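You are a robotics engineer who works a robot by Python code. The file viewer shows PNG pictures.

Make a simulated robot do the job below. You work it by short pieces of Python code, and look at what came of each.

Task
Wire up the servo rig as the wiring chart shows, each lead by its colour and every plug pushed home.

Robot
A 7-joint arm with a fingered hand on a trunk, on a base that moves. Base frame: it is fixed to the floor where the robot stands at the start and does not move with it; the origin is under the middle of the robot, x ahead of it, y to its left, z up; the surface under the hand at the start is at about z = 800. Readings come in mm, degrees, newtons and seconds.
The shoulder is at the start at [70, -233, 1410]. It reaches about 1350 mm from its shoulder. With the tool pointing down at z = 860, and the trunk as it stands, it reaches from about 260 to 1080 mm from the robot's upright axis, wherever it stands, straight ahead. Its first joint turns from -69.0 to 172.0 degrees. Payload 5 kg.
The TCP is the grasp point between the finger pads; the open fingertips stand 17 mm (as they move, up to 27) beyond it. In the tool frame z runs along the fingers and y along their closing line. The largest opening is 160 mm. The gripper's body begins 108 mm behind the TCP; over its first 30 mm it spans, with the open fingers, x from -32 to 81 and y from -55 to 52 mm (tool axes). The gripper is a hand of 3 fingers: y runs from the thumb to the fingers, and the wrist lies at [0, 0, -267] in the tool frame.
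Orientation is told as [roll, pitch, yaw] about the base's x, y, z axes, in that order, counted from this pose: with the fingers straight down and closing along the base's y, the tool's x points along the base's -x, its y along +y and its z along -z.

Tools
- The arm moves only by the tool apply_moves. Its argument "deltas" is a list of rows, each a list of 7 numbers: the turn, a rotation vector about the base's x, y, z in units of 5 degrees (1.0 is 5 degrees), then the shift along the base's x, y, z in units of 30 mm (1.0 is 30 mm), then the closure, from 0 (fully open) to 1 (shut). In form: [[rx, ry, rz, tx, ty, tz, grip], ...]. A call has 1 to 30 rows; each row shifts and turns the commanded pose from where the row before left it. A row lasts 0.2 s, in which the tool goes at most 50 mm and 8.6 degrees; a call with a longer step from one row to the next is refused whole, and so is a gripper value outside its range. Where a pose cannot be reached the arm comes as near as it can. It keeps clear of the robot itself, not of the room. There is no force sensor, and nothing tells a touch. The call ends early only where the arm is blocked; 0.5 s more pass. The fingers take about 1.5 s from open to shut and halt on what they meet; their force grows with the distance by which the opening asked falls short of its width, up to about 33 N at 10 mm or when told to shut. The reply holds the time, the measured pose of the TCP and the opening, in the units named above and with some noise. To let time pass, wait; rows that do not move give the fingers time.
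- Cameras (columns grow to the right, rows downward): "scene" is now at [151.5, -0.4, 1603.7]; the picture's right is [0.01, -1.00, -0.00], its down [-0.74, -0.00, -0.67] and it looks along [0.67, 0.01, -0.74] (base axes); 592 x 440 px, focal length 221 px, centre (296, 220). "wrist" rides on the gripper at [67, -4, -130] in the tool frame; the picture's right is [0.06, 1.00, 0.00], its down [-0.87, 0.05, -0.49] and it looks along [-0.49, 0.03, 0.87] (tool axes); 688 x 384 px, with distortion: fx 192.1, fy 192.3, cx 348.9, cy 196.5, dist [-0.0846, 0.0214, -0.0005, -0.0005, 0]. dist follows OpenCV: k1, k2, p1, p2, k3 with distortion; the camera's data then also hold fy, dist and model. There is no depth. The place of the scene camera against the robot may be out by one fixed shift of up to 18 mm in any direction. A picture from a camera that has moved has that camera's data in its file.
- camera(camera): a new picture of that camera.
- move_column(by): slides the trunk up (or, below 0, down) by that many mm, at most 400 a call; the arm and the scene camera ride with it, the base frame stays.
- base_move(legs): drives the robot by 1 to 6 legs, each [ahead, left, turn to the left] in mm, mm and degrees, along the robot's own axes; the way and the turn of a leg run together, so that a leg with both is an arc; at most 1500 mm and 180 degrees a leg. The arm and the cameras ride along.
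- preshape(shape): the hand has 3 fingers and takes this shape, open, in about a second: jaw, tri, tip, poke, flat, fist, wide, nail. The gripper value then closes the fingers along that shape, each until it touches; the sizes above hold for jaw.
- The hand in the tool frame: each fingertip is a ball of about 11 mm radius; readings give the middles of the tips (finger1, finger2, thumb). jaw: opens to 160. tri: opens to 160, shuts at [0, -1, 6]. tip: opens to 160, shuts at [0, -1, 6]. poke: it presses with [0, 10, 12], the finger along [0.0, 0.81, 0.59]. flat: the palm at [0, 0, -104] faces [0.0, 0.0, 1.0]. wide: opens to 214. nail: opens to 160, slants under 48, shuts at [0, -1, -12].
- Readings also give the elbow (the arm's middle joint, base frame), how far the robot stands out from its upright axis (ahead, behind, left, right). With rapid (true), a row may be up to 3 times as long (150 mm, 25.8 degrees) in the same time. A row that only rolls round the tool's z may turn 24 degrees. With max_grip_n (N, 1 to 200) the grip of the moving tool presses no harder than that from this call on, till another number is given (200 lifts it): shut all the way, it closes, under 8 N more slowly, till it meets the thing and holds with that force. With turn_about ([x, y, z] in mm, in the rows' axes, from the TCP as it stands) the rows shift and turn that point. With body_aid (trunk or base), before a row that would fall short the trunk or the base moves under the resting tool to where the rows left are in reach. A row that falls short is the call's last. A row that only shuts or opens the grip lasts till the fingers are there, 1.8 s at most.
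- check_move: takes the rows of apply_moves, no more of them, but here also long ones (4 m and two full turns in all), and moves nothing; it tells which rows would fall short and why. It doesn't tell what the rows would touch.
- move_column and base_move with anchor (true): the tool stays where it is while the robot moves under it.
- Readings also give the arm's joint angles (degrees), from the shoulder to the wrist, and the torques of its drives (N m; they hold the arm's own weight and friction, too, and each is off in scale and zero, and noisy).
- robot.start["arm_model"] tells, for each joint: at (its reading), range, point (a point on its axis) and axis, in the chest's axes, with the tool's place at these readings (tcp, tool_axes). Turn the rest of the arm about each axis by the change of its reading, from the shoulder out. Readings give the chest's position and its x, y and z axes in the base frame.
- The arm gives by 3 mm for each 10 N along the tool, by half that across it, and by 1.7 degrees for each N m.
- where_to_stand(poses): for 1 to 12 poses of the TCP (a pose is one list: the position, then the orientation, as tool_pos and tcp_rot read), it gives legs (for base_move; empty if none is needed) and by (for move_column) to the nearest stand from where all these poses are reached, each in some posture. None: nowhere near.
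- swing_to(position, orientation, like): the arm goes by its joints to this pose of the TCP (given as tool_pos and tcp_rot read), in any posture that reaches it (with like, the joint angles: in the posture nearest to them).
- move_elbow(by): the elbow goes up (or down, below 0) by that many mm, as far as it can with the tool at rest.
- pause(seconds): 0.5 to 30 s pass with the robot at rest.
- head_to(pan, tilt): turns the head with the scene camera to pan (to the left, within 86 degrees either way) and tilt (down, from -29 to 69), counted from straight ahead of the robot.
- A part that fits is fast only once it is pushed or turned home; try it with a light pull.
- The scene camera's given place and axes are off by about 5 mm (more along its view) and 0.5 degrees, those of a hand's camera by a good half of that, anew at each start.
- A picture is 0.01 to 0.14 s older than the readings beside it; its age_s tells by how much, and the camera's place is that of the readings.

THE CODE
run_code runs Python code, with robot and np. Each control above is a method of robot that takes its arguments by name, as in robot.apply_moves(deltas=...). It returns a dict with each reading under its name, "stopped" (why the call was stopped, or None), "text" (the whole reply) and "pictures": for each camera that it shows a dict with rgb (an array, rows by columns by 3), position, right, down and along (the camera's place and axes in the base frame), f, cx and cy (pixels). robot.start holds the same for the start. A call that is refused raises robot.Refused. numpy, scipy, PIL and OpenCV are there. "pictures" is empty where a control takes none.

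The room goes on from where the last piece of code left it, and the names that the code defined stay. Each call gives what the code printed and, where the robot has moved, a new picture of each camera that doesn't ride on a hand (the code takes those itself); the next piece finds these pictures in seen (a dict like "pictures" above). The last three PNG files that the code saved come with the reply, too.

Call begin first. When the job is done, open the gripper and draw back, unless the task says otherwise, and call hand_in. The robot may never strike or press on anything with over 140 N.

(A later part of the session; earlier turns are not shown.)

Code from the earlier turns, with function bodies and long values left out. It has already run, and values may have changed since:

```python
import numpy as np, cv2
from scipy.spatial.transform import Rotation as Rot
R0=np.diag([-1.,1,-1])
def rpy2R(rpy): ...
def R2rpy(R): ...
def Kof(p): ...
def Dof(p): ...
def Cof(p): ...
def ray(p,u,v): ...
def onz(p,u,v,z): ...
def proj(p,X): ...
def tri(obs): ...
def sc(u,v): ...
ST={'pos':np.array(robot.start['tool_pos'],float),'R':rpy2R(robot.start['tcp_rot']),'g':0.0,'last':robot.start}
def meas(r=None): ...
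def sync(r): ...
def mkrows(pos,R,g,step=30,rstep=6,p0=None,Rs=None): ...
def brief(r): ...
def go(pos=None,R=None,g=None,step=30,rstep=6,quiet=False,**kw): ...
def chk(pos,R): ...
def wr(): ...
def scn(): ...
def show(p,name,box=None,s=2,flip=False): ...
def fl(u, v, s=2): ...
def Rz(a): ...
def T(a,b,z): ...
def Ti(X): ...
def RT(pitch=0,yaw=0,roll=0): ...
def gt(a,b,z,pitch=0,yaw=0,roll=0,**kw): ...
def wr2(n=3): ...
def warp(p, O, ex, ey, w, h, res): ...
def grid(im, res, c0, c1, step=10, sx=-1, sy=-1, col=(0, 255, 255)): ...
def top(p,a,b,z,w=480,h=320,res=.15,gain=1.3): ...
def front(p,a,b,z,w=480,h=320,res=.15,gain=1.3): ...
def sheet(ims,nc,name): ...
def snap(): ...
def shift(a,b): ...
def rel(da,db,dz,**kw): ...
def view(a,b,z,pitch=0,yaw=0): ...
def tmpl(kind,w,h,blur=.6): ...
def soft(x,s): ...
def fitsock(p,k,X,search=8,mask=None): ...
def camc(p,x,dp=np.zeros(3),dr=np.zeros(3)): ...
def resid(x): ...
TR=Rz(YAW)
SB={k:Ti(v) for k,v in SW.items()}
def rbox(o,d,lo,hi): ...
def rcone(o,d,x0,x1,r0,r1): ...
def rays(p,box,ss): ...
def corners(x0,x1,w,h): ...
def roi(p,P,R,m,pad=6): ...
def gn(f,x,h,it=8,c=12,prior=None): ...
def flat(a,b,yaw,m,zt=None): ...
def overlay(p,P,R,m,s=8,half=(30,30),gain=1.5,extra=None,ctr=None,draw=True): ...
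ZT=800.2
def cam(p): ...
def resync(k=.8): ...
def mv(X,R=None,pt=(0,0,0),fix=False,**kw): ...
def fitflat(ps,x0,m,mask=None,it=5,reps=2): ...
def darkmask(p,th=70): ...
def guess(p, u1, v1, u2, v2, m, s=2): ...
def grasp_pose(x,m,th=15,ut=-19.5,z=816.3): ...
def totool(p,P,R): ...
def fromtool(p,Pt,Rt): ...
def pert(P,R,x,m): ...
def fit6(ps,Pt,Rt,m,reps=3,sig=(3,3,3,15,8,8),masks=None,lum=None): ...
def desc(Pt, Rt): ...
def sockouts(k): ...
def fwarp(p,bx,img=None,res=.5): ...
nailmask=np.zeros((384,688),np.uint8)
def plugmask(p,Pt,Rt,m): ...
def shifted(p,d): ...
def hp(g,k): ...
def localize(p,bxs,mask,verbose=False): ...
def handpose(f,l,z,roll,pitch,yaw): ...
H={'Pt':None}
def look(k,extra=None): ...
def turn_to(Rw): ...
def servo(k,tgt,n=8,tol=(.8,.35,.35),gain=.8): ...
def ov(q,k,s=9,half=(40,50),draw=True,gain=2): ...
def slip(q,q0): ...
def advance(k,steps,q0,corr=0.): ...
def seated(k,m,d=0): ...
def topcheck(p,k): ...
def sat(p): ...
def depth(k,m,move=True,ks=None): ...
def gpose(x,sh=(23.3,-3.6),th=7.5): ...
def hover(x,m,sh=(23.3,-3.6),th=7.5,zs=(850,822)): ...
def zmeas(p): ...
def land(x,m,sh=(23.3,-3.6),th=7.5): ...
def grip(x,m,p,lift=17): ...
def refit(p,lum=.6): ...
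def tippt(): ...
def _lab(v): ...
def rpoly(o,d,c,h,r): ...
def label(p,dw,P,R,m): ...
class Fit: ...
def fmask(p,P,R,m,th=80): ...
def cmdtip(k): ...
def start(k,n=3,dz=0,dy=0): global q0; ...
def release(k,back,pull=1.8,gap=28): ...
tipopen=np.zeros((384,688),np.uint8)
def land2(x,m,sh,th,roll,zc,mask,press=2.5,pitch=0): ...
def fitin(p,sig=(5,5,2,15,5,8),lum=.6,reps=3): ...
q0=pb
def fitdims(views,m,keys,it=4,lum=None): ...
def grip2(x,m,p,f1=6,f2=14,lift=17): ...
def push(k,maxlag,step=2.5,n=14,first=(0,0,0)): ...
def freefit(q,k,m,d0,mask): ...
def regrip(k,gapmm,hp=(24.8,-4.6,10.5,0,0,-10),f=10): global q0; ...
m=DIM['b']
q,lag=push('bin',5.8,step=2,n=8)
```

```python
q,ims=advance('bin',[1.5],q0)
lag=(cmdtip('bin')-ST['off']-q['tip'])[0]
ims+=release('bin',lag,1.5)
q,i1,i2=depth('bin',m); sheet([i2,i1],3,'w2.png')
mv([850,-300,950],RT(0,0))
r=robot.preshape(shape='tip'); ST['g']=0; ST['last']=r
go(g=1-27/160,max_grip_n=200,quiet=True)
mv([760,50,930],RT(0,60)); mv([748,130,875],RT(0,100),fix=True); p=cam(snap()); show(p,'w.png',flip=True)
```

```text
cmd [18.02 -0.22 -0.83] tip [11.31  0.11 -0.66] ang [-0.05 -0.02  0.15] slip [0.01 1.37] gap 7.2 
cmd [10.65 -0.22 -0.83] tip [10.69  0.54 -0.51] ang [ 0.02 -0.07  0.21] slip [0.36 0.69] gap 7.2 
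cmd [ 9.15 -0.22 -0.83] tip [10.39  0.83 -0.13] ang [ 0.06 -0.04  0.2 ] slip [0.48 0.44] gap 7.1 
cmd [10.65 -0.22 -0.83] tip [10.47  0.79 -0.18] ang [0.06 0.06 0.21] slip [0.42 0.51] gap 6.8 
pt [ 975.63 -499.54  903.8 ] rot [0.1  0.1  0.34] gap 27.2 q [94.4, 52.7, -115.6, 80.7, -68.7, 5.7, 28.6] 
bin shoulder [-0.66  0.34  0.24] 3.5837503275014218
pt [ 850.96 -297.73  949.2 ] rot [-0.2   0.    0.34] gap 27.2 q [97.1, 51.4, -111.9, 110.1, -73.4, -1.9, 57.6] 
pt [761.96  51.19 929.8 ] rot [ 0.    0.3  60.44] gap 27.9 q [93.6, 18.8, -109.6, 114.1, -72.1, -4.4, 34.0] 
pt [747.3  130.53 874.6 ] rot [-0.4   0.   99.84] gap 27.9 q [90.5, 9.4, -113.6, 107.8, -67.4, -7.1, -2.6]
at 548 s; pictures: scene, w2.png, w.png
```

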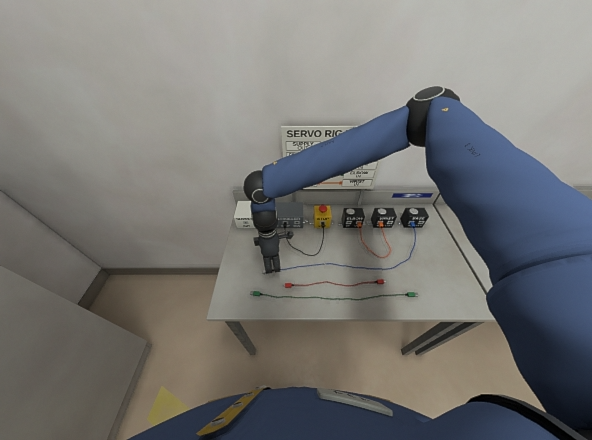

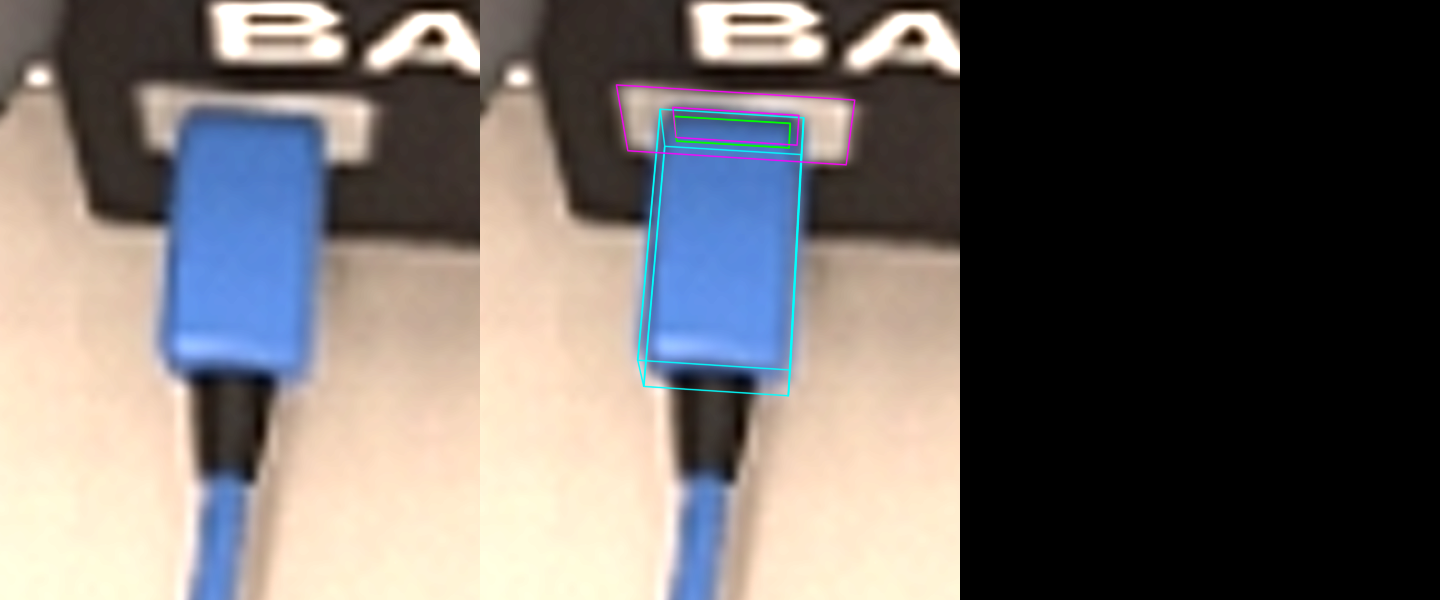

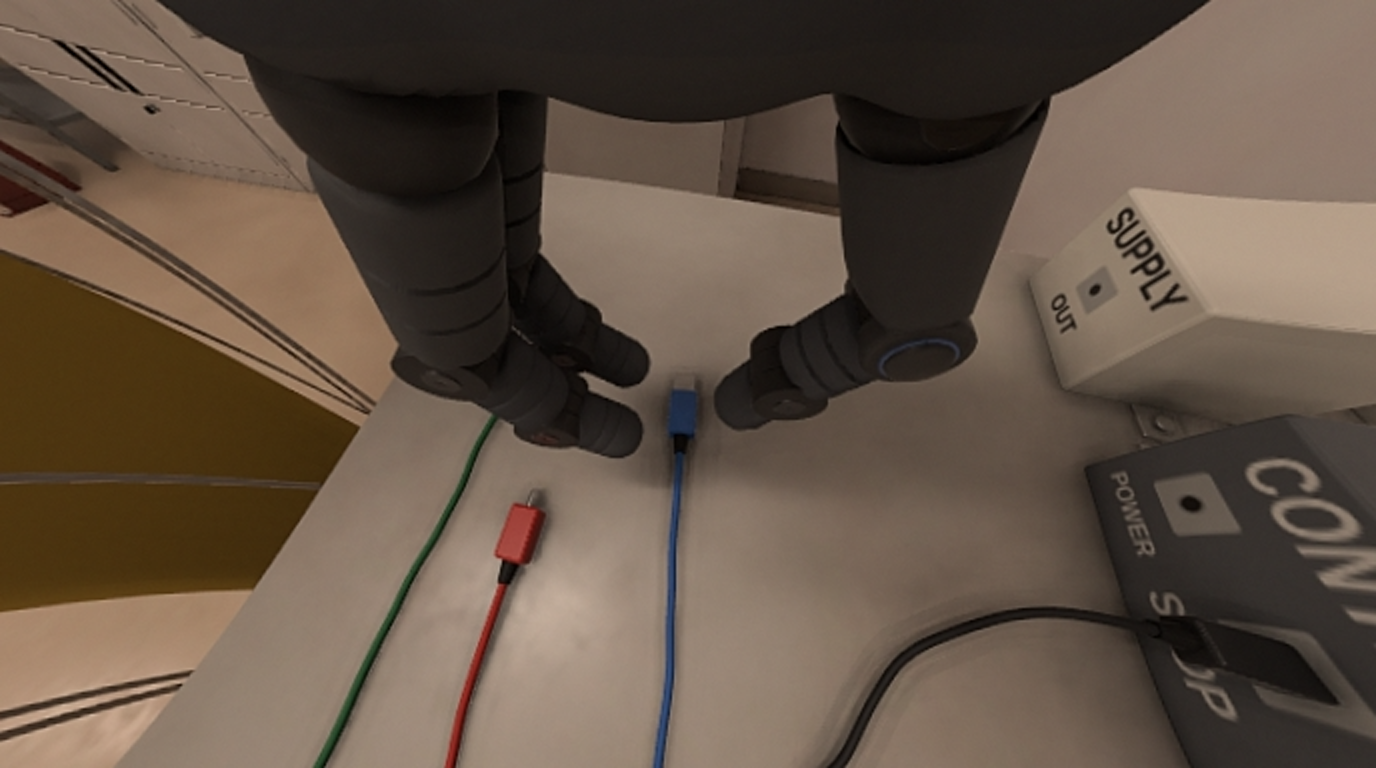

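```python
x,e=fitflat([p],guess(p,683,411,680,455,m),m,tipopen,reps=3); print(x,e)
x,p=land2(x,m,(22.3,-3.0),6,2.5,819.0,tipopen,3.5)
ims=[overlay(p,*flat(*x,m),m,7,(33,45),2)]
def tipgrip(x,m,p,f=5):
    Pt,Rt=totool(p,*flat(*x,m))
    go(g=1,max_grip_n=f,quiet=True); r=robot.pause(seconds=1.5); ST['last']=r
    pa=cam(snap()); za=zmeas(pa); print(' shut',za,r['finger_gap'],r['fingertips'])
    for dz in (4,4,8): r=rel(0,0,dz,quiet=True,step=2); print(r['finger_gap'],r['fingertips'])
    r=robot.pause(seconds=1); ST['last']=r
    pb=cam(snap()); d=desc(Pt,Rt); d[2]=ZT+m['H']/2-za-.2; d[1]-=2; d[5]-=3
    H['m']=m; H['Pt'],H['Rt']=handpose(*d); print(' guess',d)
    return pa,pb
pa,pb=tipgrip(x,m,p)
fitin(pb,sig=(5,5,1.5,15,5,8),reps=4)
ims+=[overlay(pp,*fromtool(pp,H['Pt'],H['Rt']),m,7,(33,45),2,draw=dd) for pp,dd in((pa,0),(pb,0),(pb,1))]
sheet(ims,4,'w2.png')
```

```text
[744.51 163.66  99.66] 1.65053831177656
pt [748.49 141.08 840.3 ] rot [  2.4   -0.2  105.94] gap 27.9 q [88.2, 7.4, -115.0, 103.3, -66.2, -5.3, -10.8] 
pt [749.2  141.06 824.1 ] rot [  2.6    0.2  105.44] gap 27.9 q [87.0, 7.0, -115.7, 101.9, -65.8, -5.9, -11.3] 
 err [-2.19  1.  ] 824.7126474118828 [ 23.86  -2.21 -19.29  -2.6   -0.42  -6.42]
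 err [-0.38  0.35] 824.3018674968253 [ 22.79  -3.67 -18.38  -2.47  -0.49  -6.33]
 down 819.7473924346984 [ 22.69  -3.07 -13.82  -2.19  -0.43  -6.38] [[14.8, 23.1, 5.9], [-15.3, 23.5, 5.3], [0.3, -25.1, 3.6]]
 shut 819.1022443698849 10.8 [[14.8, 9.1, 5.5], [-15.4, 12.1, 5.9], [-0.4, -19.6, 3.8]]
9.5 [[14.8, 9.1, 5.5], [-15.4, 12.1, 5.9], [-0.4, -19.6, 3.8]]
9.6 [[14.8, 9.1, 5.5], [-15.4, 12.1, 5.9], [0.1, -19.1, 4.3]]
9.5 [[14.5, 8.1, 4.9], [-15.4, 12.1, 5.9], [0.1, -19.1, 4.3]]
 guess [ 22.69  -5.07 -13.4   -2.19  -0.43  -9.38]
 in hand [ 22.36  -6.72 -10.38  -7.    -9.53 -10.87] 3.054146765017796
at 559 s; pictures: scene, w2.png
```

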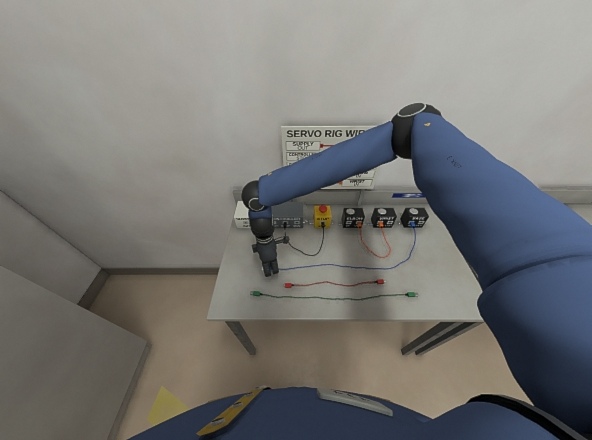

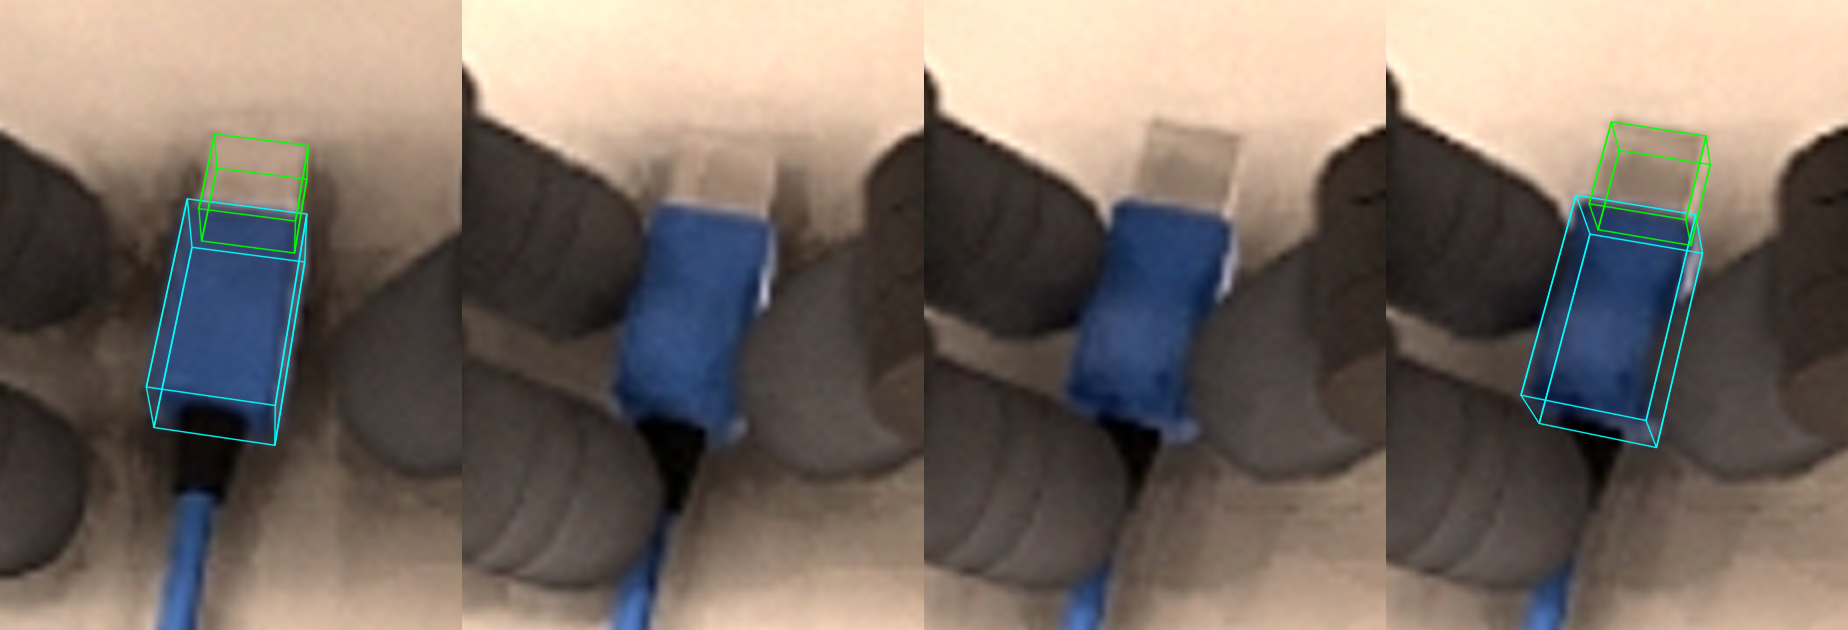

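```python
tipmask=np.zeros((384,688),np.uint8)
for poly in [[(240,0),(1150,0),(1075,90),(830,100),(690,130),(540,100),(240,60)],[(240,40),(555,90),(560,255),(625,305),(690,340),(690,470),(540,460),(385,385),(300,160)],[(828,90),(1055,90),(980,345),(930,390),(815,425),(735,440),(690,420),(690,370),(735,328),(830,285)]]:
    cv2.fillPoly(tipmask,[np.array([fl(u,v) for u,v in poly]).round().astype(np.int32)],1)
nailmask0=nailmask.copy(); nailmask=tipmask
q0=pb
r=mv([765,130,880],RT(0,90,2.5),step=10,rstep=4); print(slip(cam(snap()),q0))
r=mv([840,60,885],RT(0,45,2.5),step=10,rstep=4); print(slip(cam(snap()),q0))
mv(SB['bus']+[-35,0,20],TR@H['Rt'].T,tippt(),step=10,rstep=4)
mv(SB['bus']+[-16,0,0],TR@H['Rt'].T,tippt(),step=8,rstep=4,fix=True)
q=look('bus'); print(q['tip']); show(q,'w.png',flip=True)
fitin(q,sig=(5,5,2,15,5,8))
sheet([ov(q,'bus',9,(36,50),draw=d) for d in(0,1)],2,'w2.png')
```

```text
pt [764.45 129.49 879.5 ] rot [ 2.7   0.   90.54] gap 8.9 q [89.4, 10.1, -111.7, 104.1, -68.9, -3.4, 2.9] 
[-0.47 -1.9 ]
pt [839.54  59.95 884.4 ] rot [ 2.3   0.   45.24] gap 8.8 q [86.8, 18.6, -106.9, 100.1, -71.7, -4.5, 36.1] 
[-0.96  0.29]
pt [944.06  33.64 860.58] rot [ 8.9   8.2  12.44] gap 8.8 q [86.5, 20.1, -105.7, 86.5, -70.6, 9.1, 55.1] 
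pt [962.73  33.52 841.38] rot [ 8.7   7.7  12.14] gap 8.8 q [85.3, 18.9, -106.2, 82.5, -69.7, 9.0, 52.8] 
[-15.47  -0.89   1.32]
 in hand [ 22.31  -7.34  -9.31  -6.02 -13.96 -12.99] 4.646363591642897
at 567 s; pictures: scene, w.png, w2.png
```

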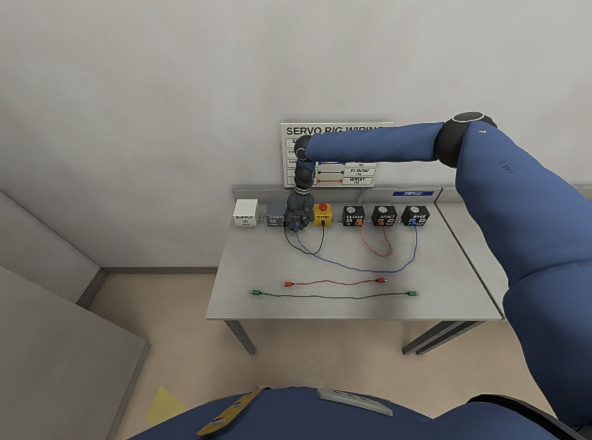

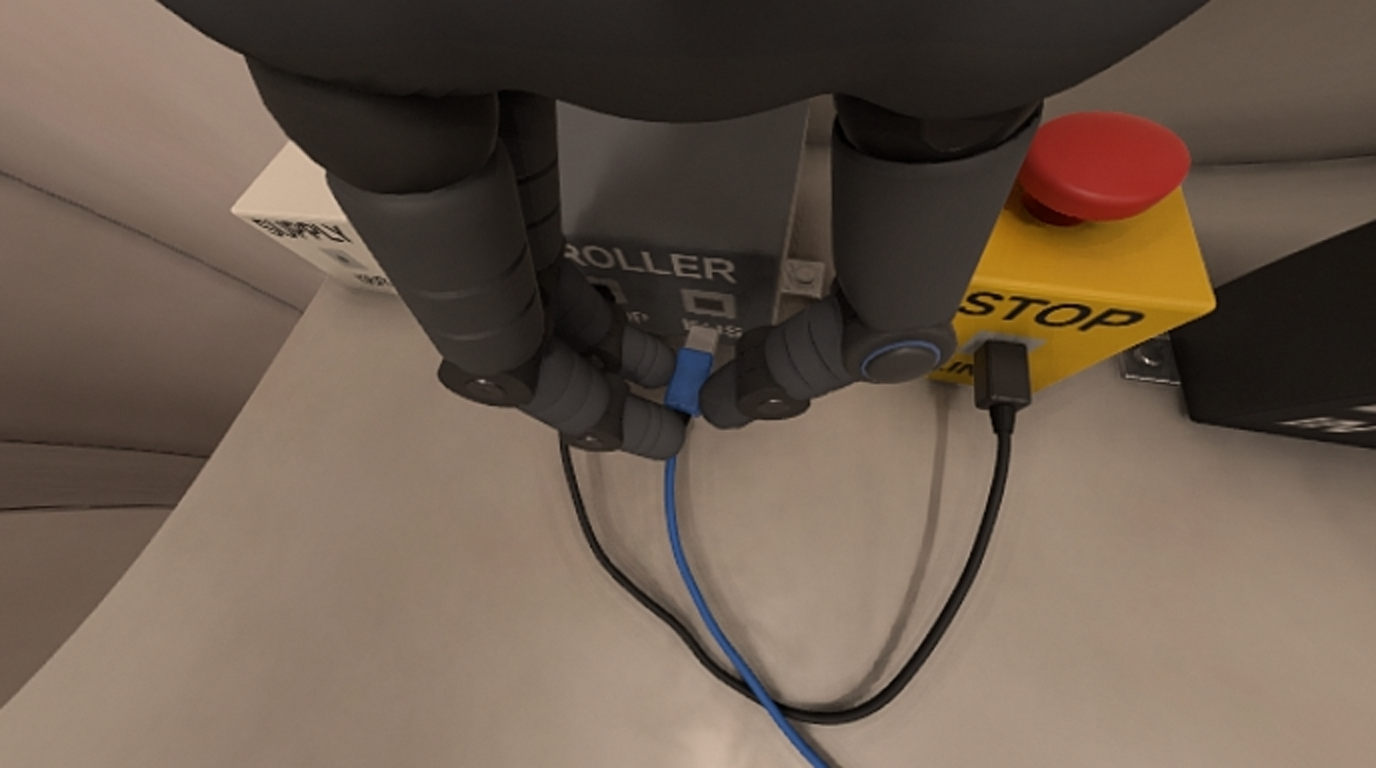

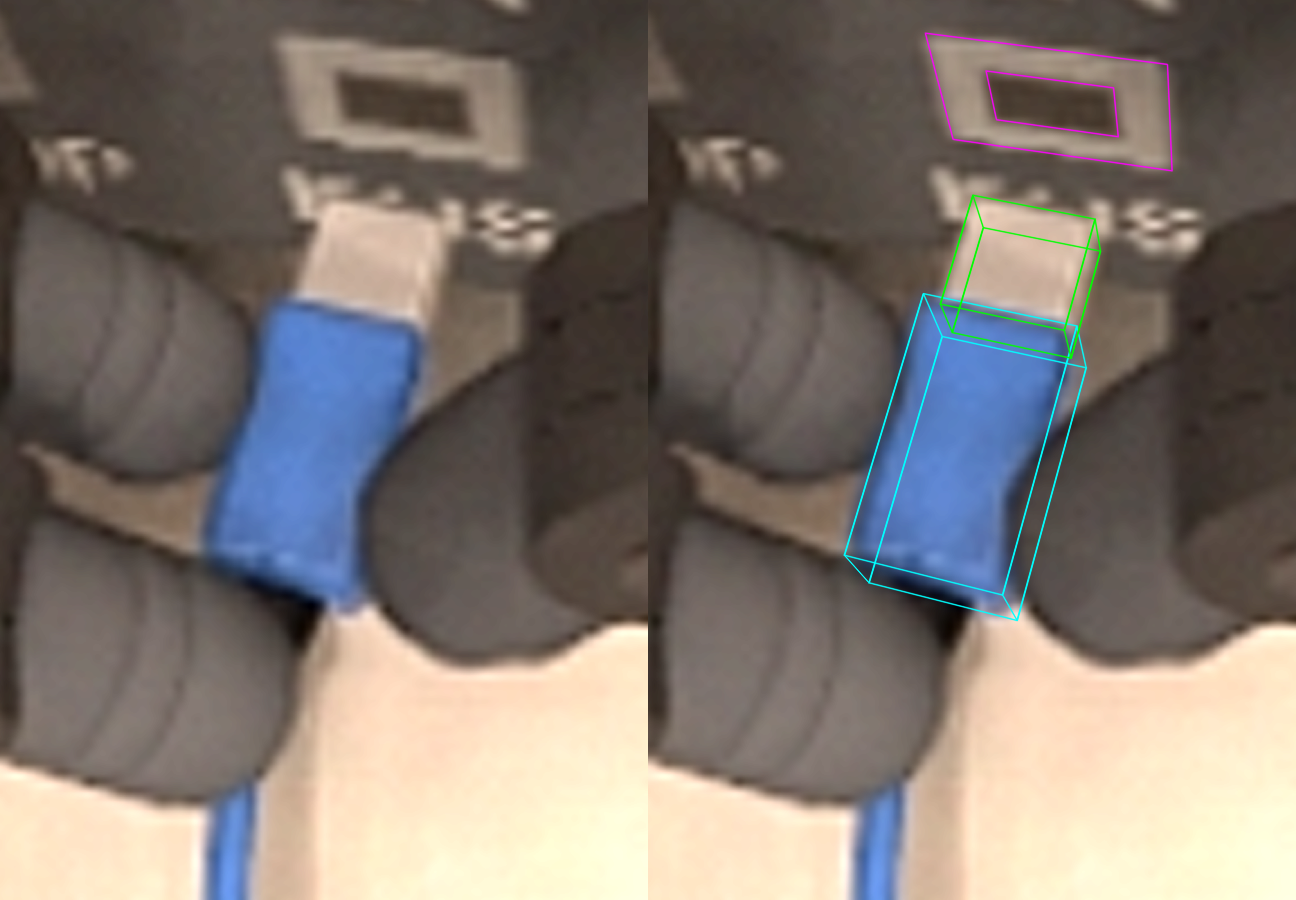

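```python
QS=[]
for d in ((2,-20,0),(0,0,8),(-14,20,-8)):
    rel(*d,quiet=True,step=6); q=cam(snap()); QS.append(q)
ini=(H['Pt'].copy(),H['Rt'].copy())
for q in QS:
    for lum in (.5,1):
        A,B,e=fit6([q],*ini,m,sig=(5,5,3,15,8,8),lum=lum); print(desc(A,B),Ti(T(*(R0@(A+B@[m['Ln'],0,0])))),e)
fitin(QS[1],sig=(5,5,1,15,3,8))
sheet([overlay(q,*fromtool(q,H['Pt'],H['Rt']),m,9,(22,36),2,draw=dd) for dd in(0,1) for q in QS],3,'w2.png')
```

```text
[ 22.41  -7.27  -9.34  -5.05 -14.95 -12.99] [33.15 -9.74 -6.4 ] 3.3642958253841586
[ 22.97  -7.29 -10.03  -5.16 -15.47 -12.87] [33.68 -9.74 -6.99] 6.065949892848311
[ 22.49  -7.23  -9.5   -5.17 -15.03 -13.05] [33.22 -9.71 -6.54] 3.9719643398011204
[ 23.12  -7.26 -10.27  -5.23 -15.52 -12.93] [33.82 -9.71 -7.22] 7.254332316254127
[ 22.63  -7.28  -9.46  -4.59 -16.01 -13.18] [33.3  -9.77 -6.32] 3.213206027482956
[ 23.17  -7.31 -10.2   -4.6  -16.12 -13.08] [33.83 -9.79 -7.04] 5.78527814072547
 in hand [ 22.31  -7.21  -9.22  -5.12 -14.39 -13.01] 4.633899454635508
at 571 s; pictures: scene, w2.png
```

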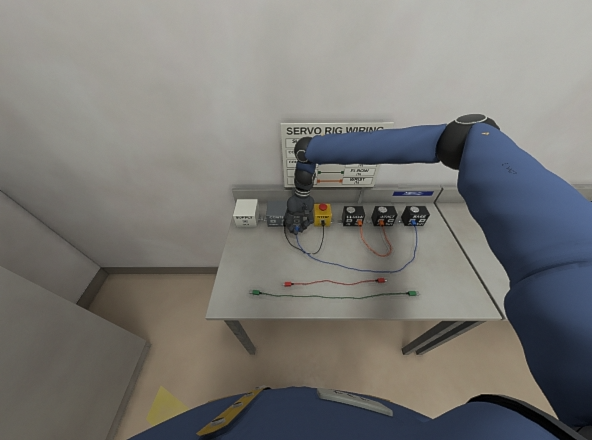

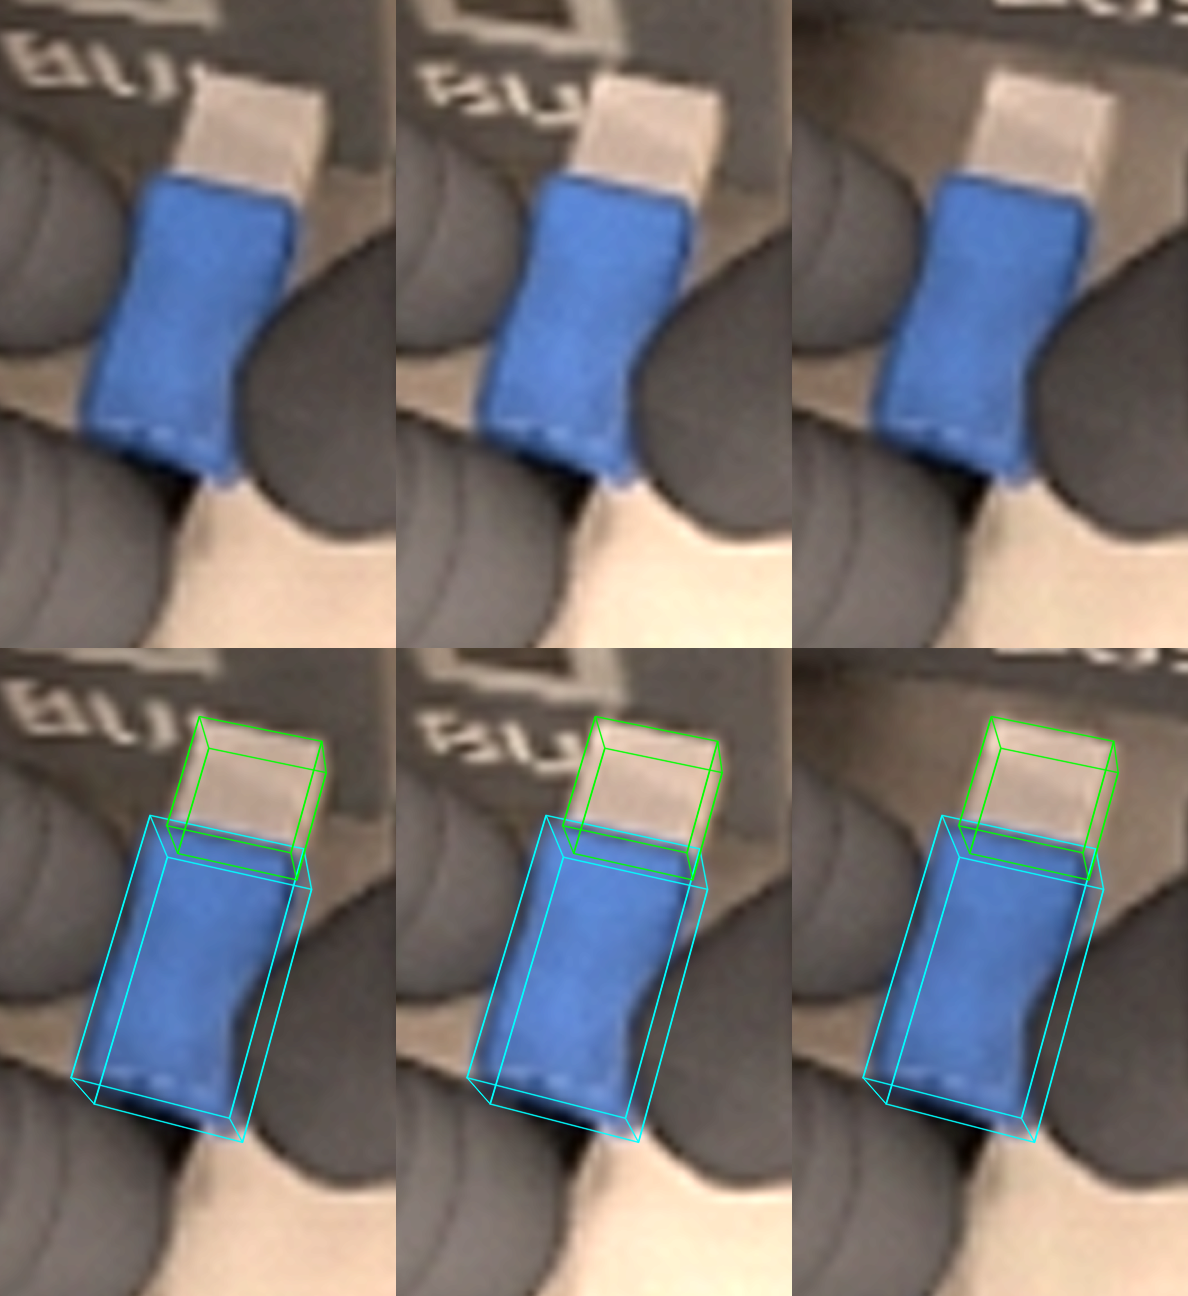

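```python
H['Pt'],H['Rt']=handpose(22.5,-7.25,-9.6,-5,-14.5,-13)
Ry=lambda a: Rot.from_euler('y',a,degrees=True).as_matrix()
mv(SB['bus']+[-12,0,0],TR@Ry(-3)@H['Rt'].T,tippt(),step=6,rstep=3,fix=True)
q0=servo('bus',[-2.5,0,0]); ST['off']=cmdtip('bus')-q0['tip']; print(ST['off'])
ims=[ov(q0,'bus',6,(38,45)),ov(q0,'bus',6,(38,45),draw=False)]
q,i2=advance('bus',[1.5,1.3,1.3,1.3],q0); sheet(ims+i2,3,'w2.png')
```

```text
pt [966.86  33.81 841.23] rot [ 7.6   9.9  14.64] gap 8.8 q [85.8, 16.6, -107.7, 79.2, -71.4, 11.6, 49.4] 
servo 1 tip [-2.69  0.15  0.05] ang [ 0.14 -3.08  0.09] gap 8.8
[ 0.19  0.68 -0.52]
cmd [-1.    0.82 -0.46] tip [-1.35  0.65 -0.79] ang [ 0.07 -3.05  0.15] slip [0.03 0.01] gap 8.8 
cmd [ 0.3   0.82 -0.46] tip [-0.6   0.76 -0.89] ang [ 0.1  -3.05  0.24] slip [0.04 0.  ] gap 8.8 
cmd [ 1.6   0.82 -0.46] tip [ 0.44  0.95 -0.58] ang [ 0.08 -3.06  0.18] slip [-0.02  0.09] gap 8.8 
cmd [ 2.9   0.82 -0.46] tip [ 1.94  0.99 -0.67] ang [ 0.08 -3.03  0.14] slip [-0.17  0.42] gap 8.8
at 575 s; pictures: scene, w2.png
```

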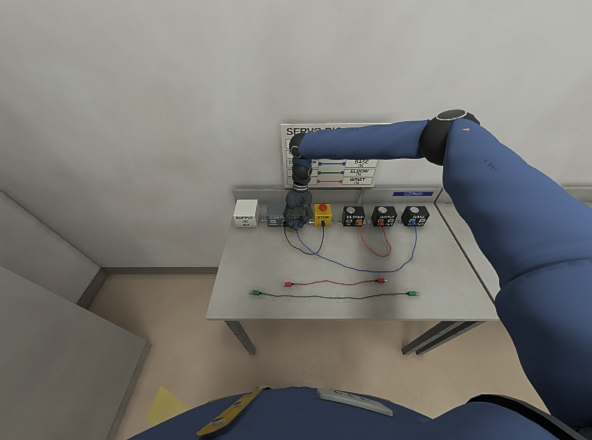

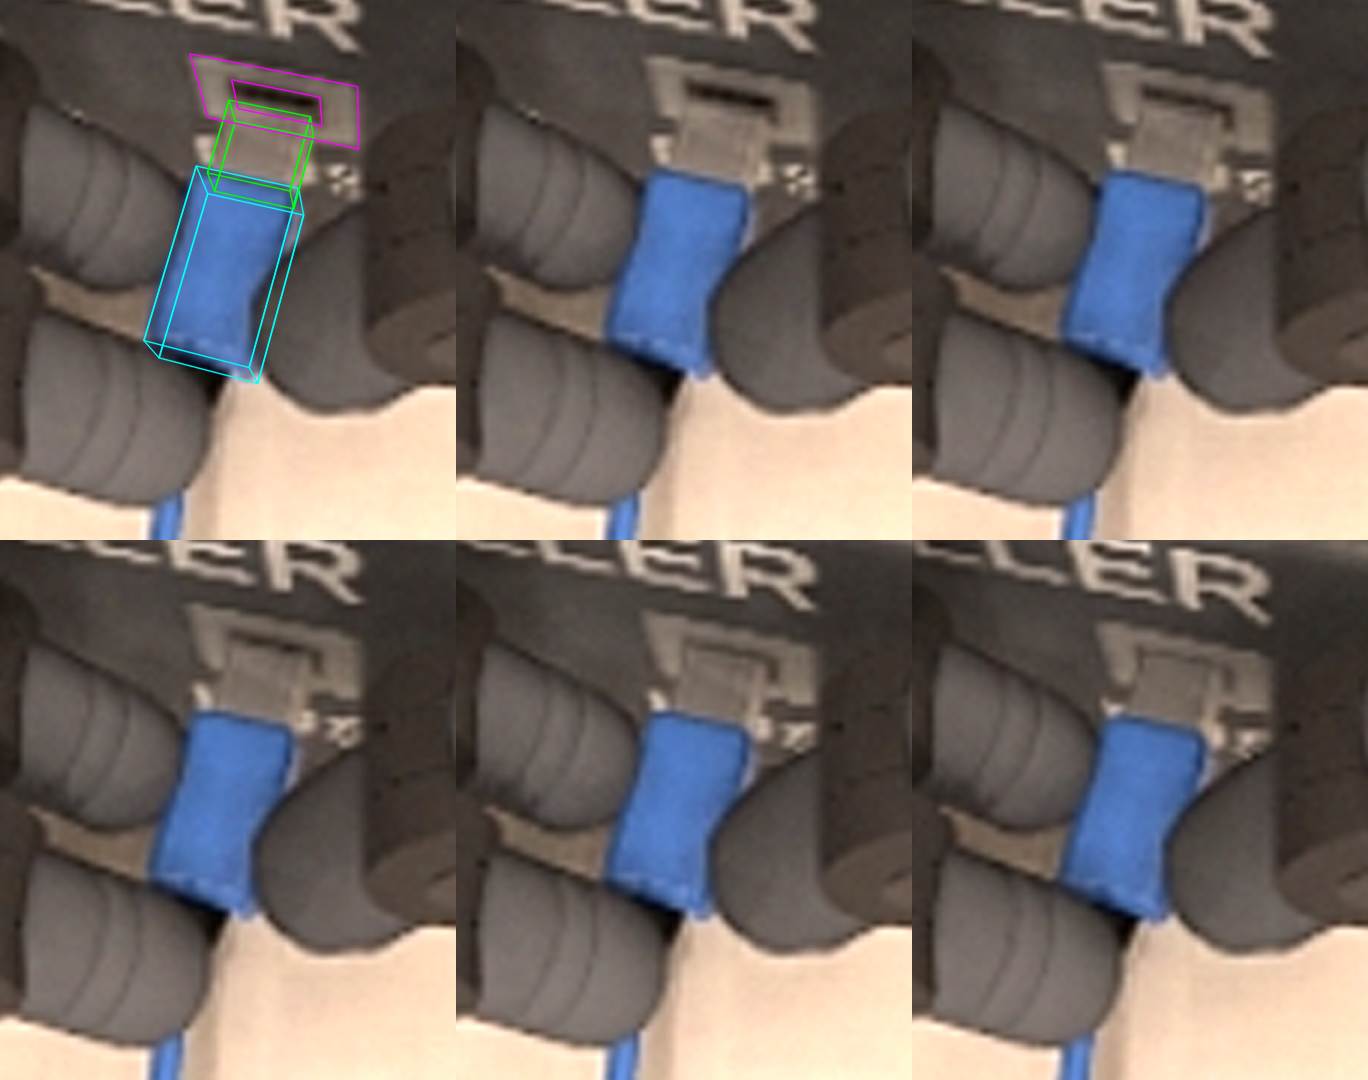

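```python
q,ims=advance('bus',[(1.2,-.8,.6),1.3,1.3],q0); sheet(ims,3,'w2.png')
```

```text
cmd [4.1  0.02 0.14] tip [ 2.81 -0.03 -0.3 ] ang [ 0.04 -2.97  0.09] slip [-0.24  0.59] gap 8.8 
cmd [5.4  0.02 0.14] tip [ 4.01 -0.04  0.01] ang [ 0.18 -2.88  0.15] slip [-0.23  1.27] gap 8.8 
cmd [6.7  0.02 0.14] tip [5.7  0.35 0.01] ang [ 0.07 -2.94  0.15] slip [-0.38  1.68] gap 8.8
at 577 s; pictures: scene, w2.png
```

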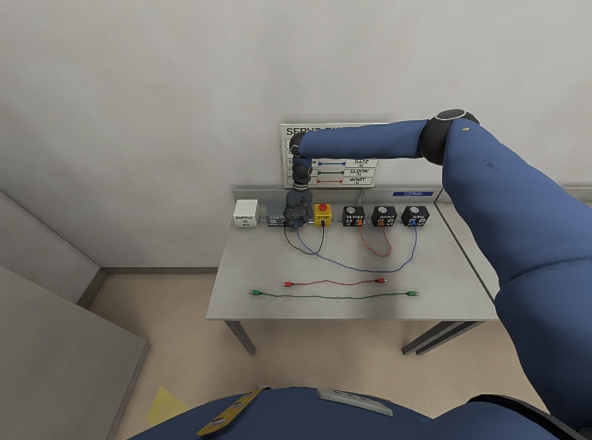

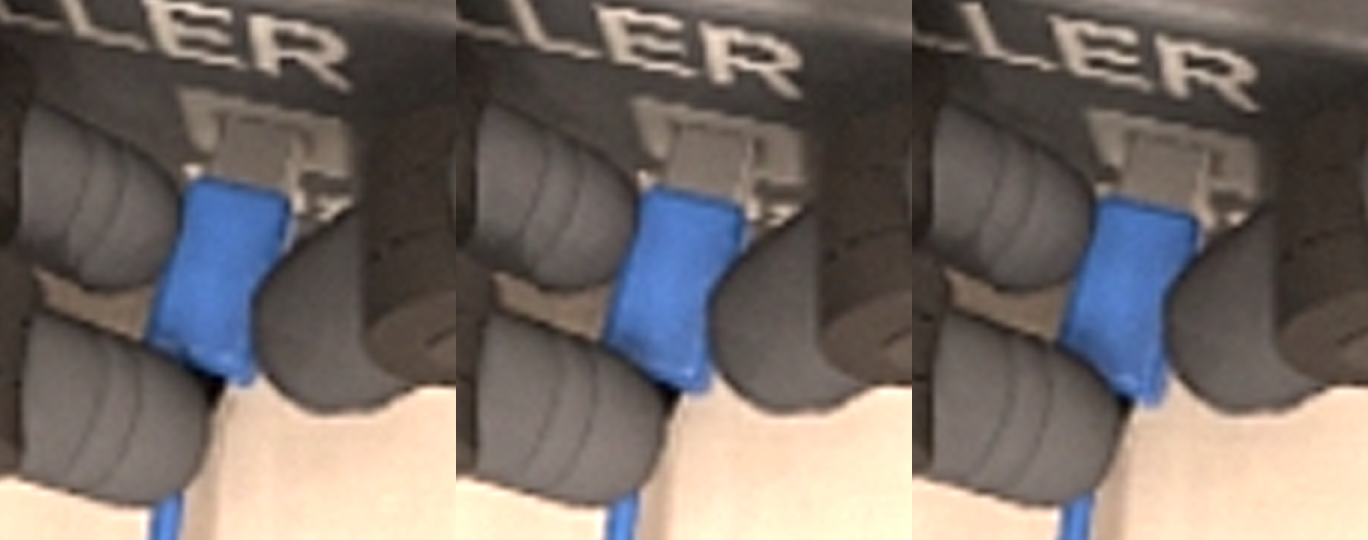

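```python
ini=(H['Pt']+H['Rt']@[-3.3,0,0],H['Rt'].copy())
for lum in (.3,.6):
    A,B,e=fit6([q],*ini,m,sig=(5,5,2,15,8,8),lum=lum); P,R=fromtool(q,A,B)
    print(desc(A,B),'tip',Ti(P+R@[m['Ln'],0,0])-SB['bus'],Rot.from_matrix(TR.T@R).as_euler('xyz',degrees=True),e)
print(ST['last']['fingertips'],ST['last']['joint torques'])
sheet([overlay(q,P,R,m,12,(30,36),2,sockouts('bus'),draw=dd) for dd in(0,1)],2,'w2.png')
```

```text
[ 19.06  -6.15 -11.88  -0.43  -8.98 -12.33] tip [ 1.72  0.98 -2.55] [4.78 2.5  1.29] 2.6533023696323625
[ 18.93  -4.32 -11.22   7.79  -7.77  -8.29] tip [ 1.26  3.47 -1.81] [13.8   3.32  5.4 ] 4.080677127488553
[[14.2, 8.0, 5.3], [-14.4, 13.7, 5.6], [0.1, -19.1, 4.3]] [81.56, 0.26, 14.37, -4.55, 0.64, -0.07, -0.35]
at 577 s; pictures: w2.png
```

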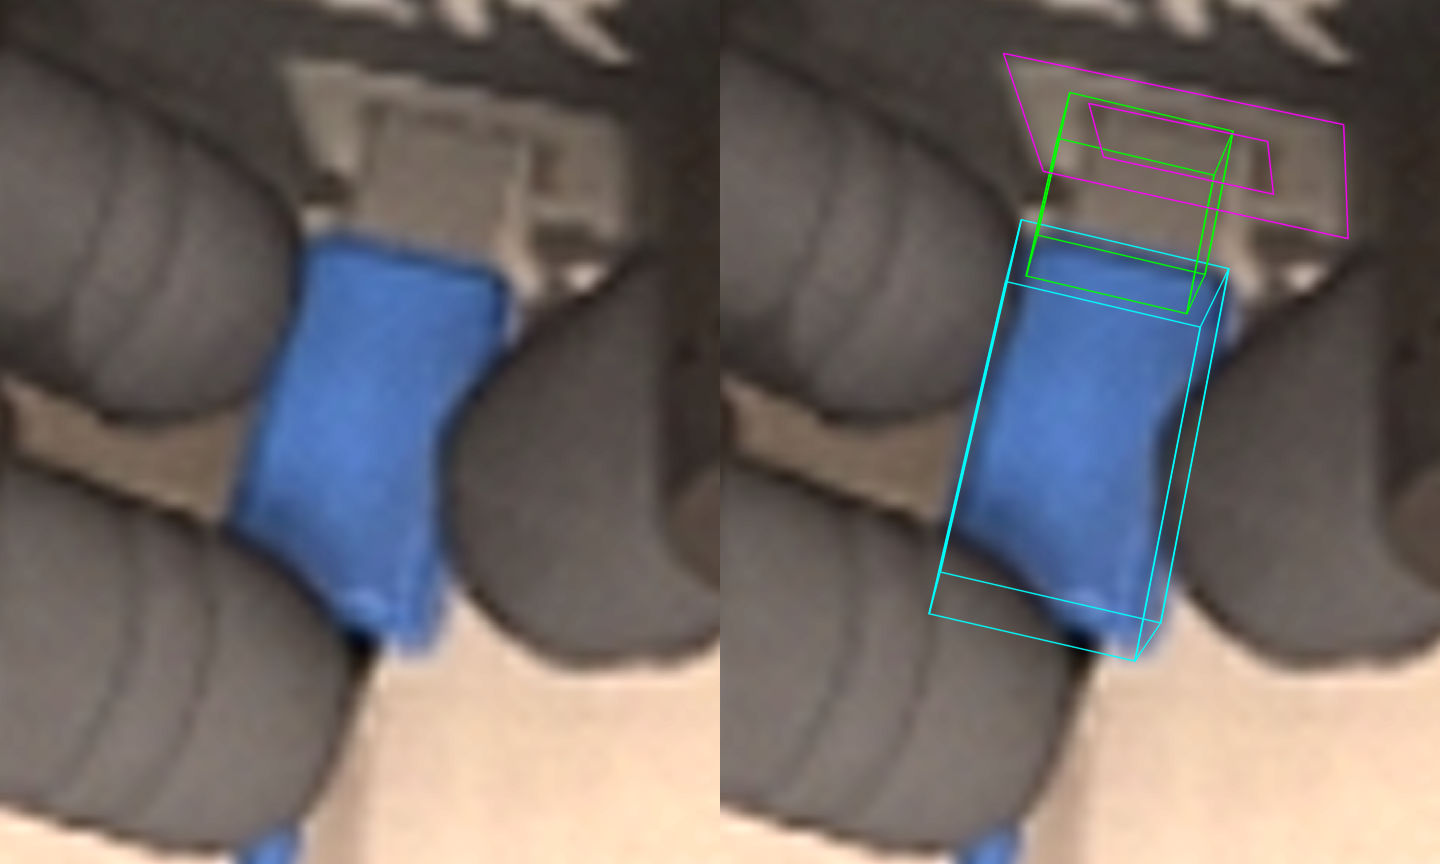

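```python
q,ims=advance('bus',[-2,-3,-4,-6],q0)
rel(-15,0,15,quiet=True,step=5); p=cam(snap()); ims.append(overlay(p,*fromtool(p,H['Pt'],H['Rt']),m,6,(38,45),2,draw=False))
sheet(ims,3,'w2.png'); print(ST['last']['finger_gap'])
```

```text
cmd [4.7  0.02 0.14] tip [5.07 0.12 0.4 ] ang [ 0.12 -3.    0.26] slip [-0.37  1.36] gap 8.8 
cmd [1.7  0.02 0.14] tip [ 1.51  0.3  -0.37] ang [ 0.1  -3.    0.16] slip [-0.56  1.45] gap 8.8 
cmd [-2.3   0.02  0.14] tip [-2.69  0.18 -0.48] ang [ 0.08 -3.11  0.12] slip [-0.6   1.44] gap 8.8 
cmd [-8.3   0.02  0.14] tip [-9.35 -0.04  0.67] ang [ 0.13 -3.09  0.16] slip [-0.57  1.36] gap 8.9 
8.9
at 582 s; pictures: scene, w2.png
```

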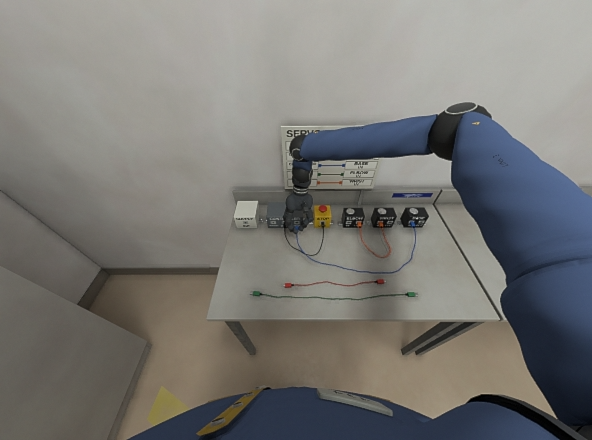

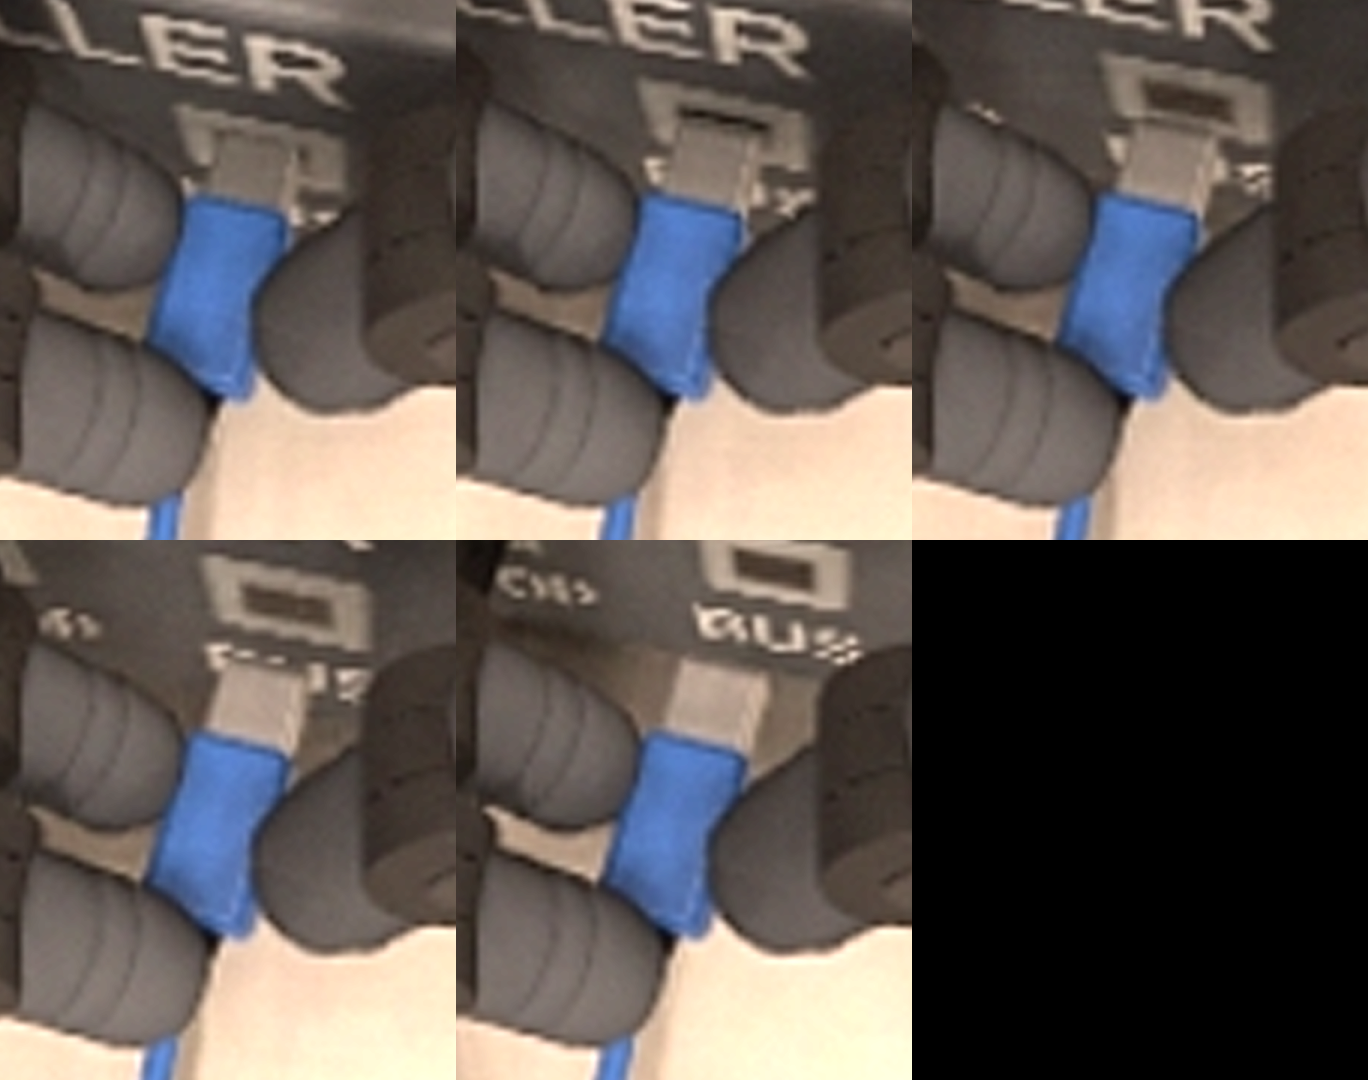

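```python
for lum in (.5,1):
    A,B,e=fit6([p],*ini,m,sig=(5,5,3,15,8,8),lum=lum); print(desc(A,B),R0@(A+B@[m['Ln'],0,0]),e)
H['Pt'],H['Rt']=A,B
ims=[overlay(p,*fromtool(p,A,B),m,9,(30,36),2,draw=dd) for dd in(0,1)]
mv([870,45,885],RT(3,25,4),step=10,rstep=4)
mv([810,110,880],RT(0,65,2),step=10,rstep=4)
mv([790,135,835],RT(0,80,1.5),step=10,rstep=4,fix=True)
p=cam(snap()); show(p,'w.png',flip=True); sheet(ims,2,'w2.png')
```

```text
[ 18.46  -6.67  -8.63  -1.07 -14.13 -13.17] [29.23 -9.19 -5.84] 3.3262891347964763
[ 18.09  -6.73  -8.05  -1.2  -13.23 -13.3 ] [28.89 -9.28 -5.44] 5.814953515715423
pt [869.64  44.97 883.8 ] rot [ 4.3   3.1  25.04] gap 8.9 q [89.5, 18.7, -110.2, 95.6, -68.5, 2.3, 51.9] 
pt [808.98 108.53 879.2 ] rot [ 1.9   0.   65.14] gap 8.9 q [90.3, 11.7, -114.4, 100.4, -65.3, -2.3, 23.0] 
pt [789.38 135.19 833.8 ] rot [ 1.3   0.1  80.04] gap 8.9 q [88.1, 7.6, -117.3, 98.6, -62.8, -4.9, 10.2]
at 588 s; pictures: scene, w.png, w2.png
```

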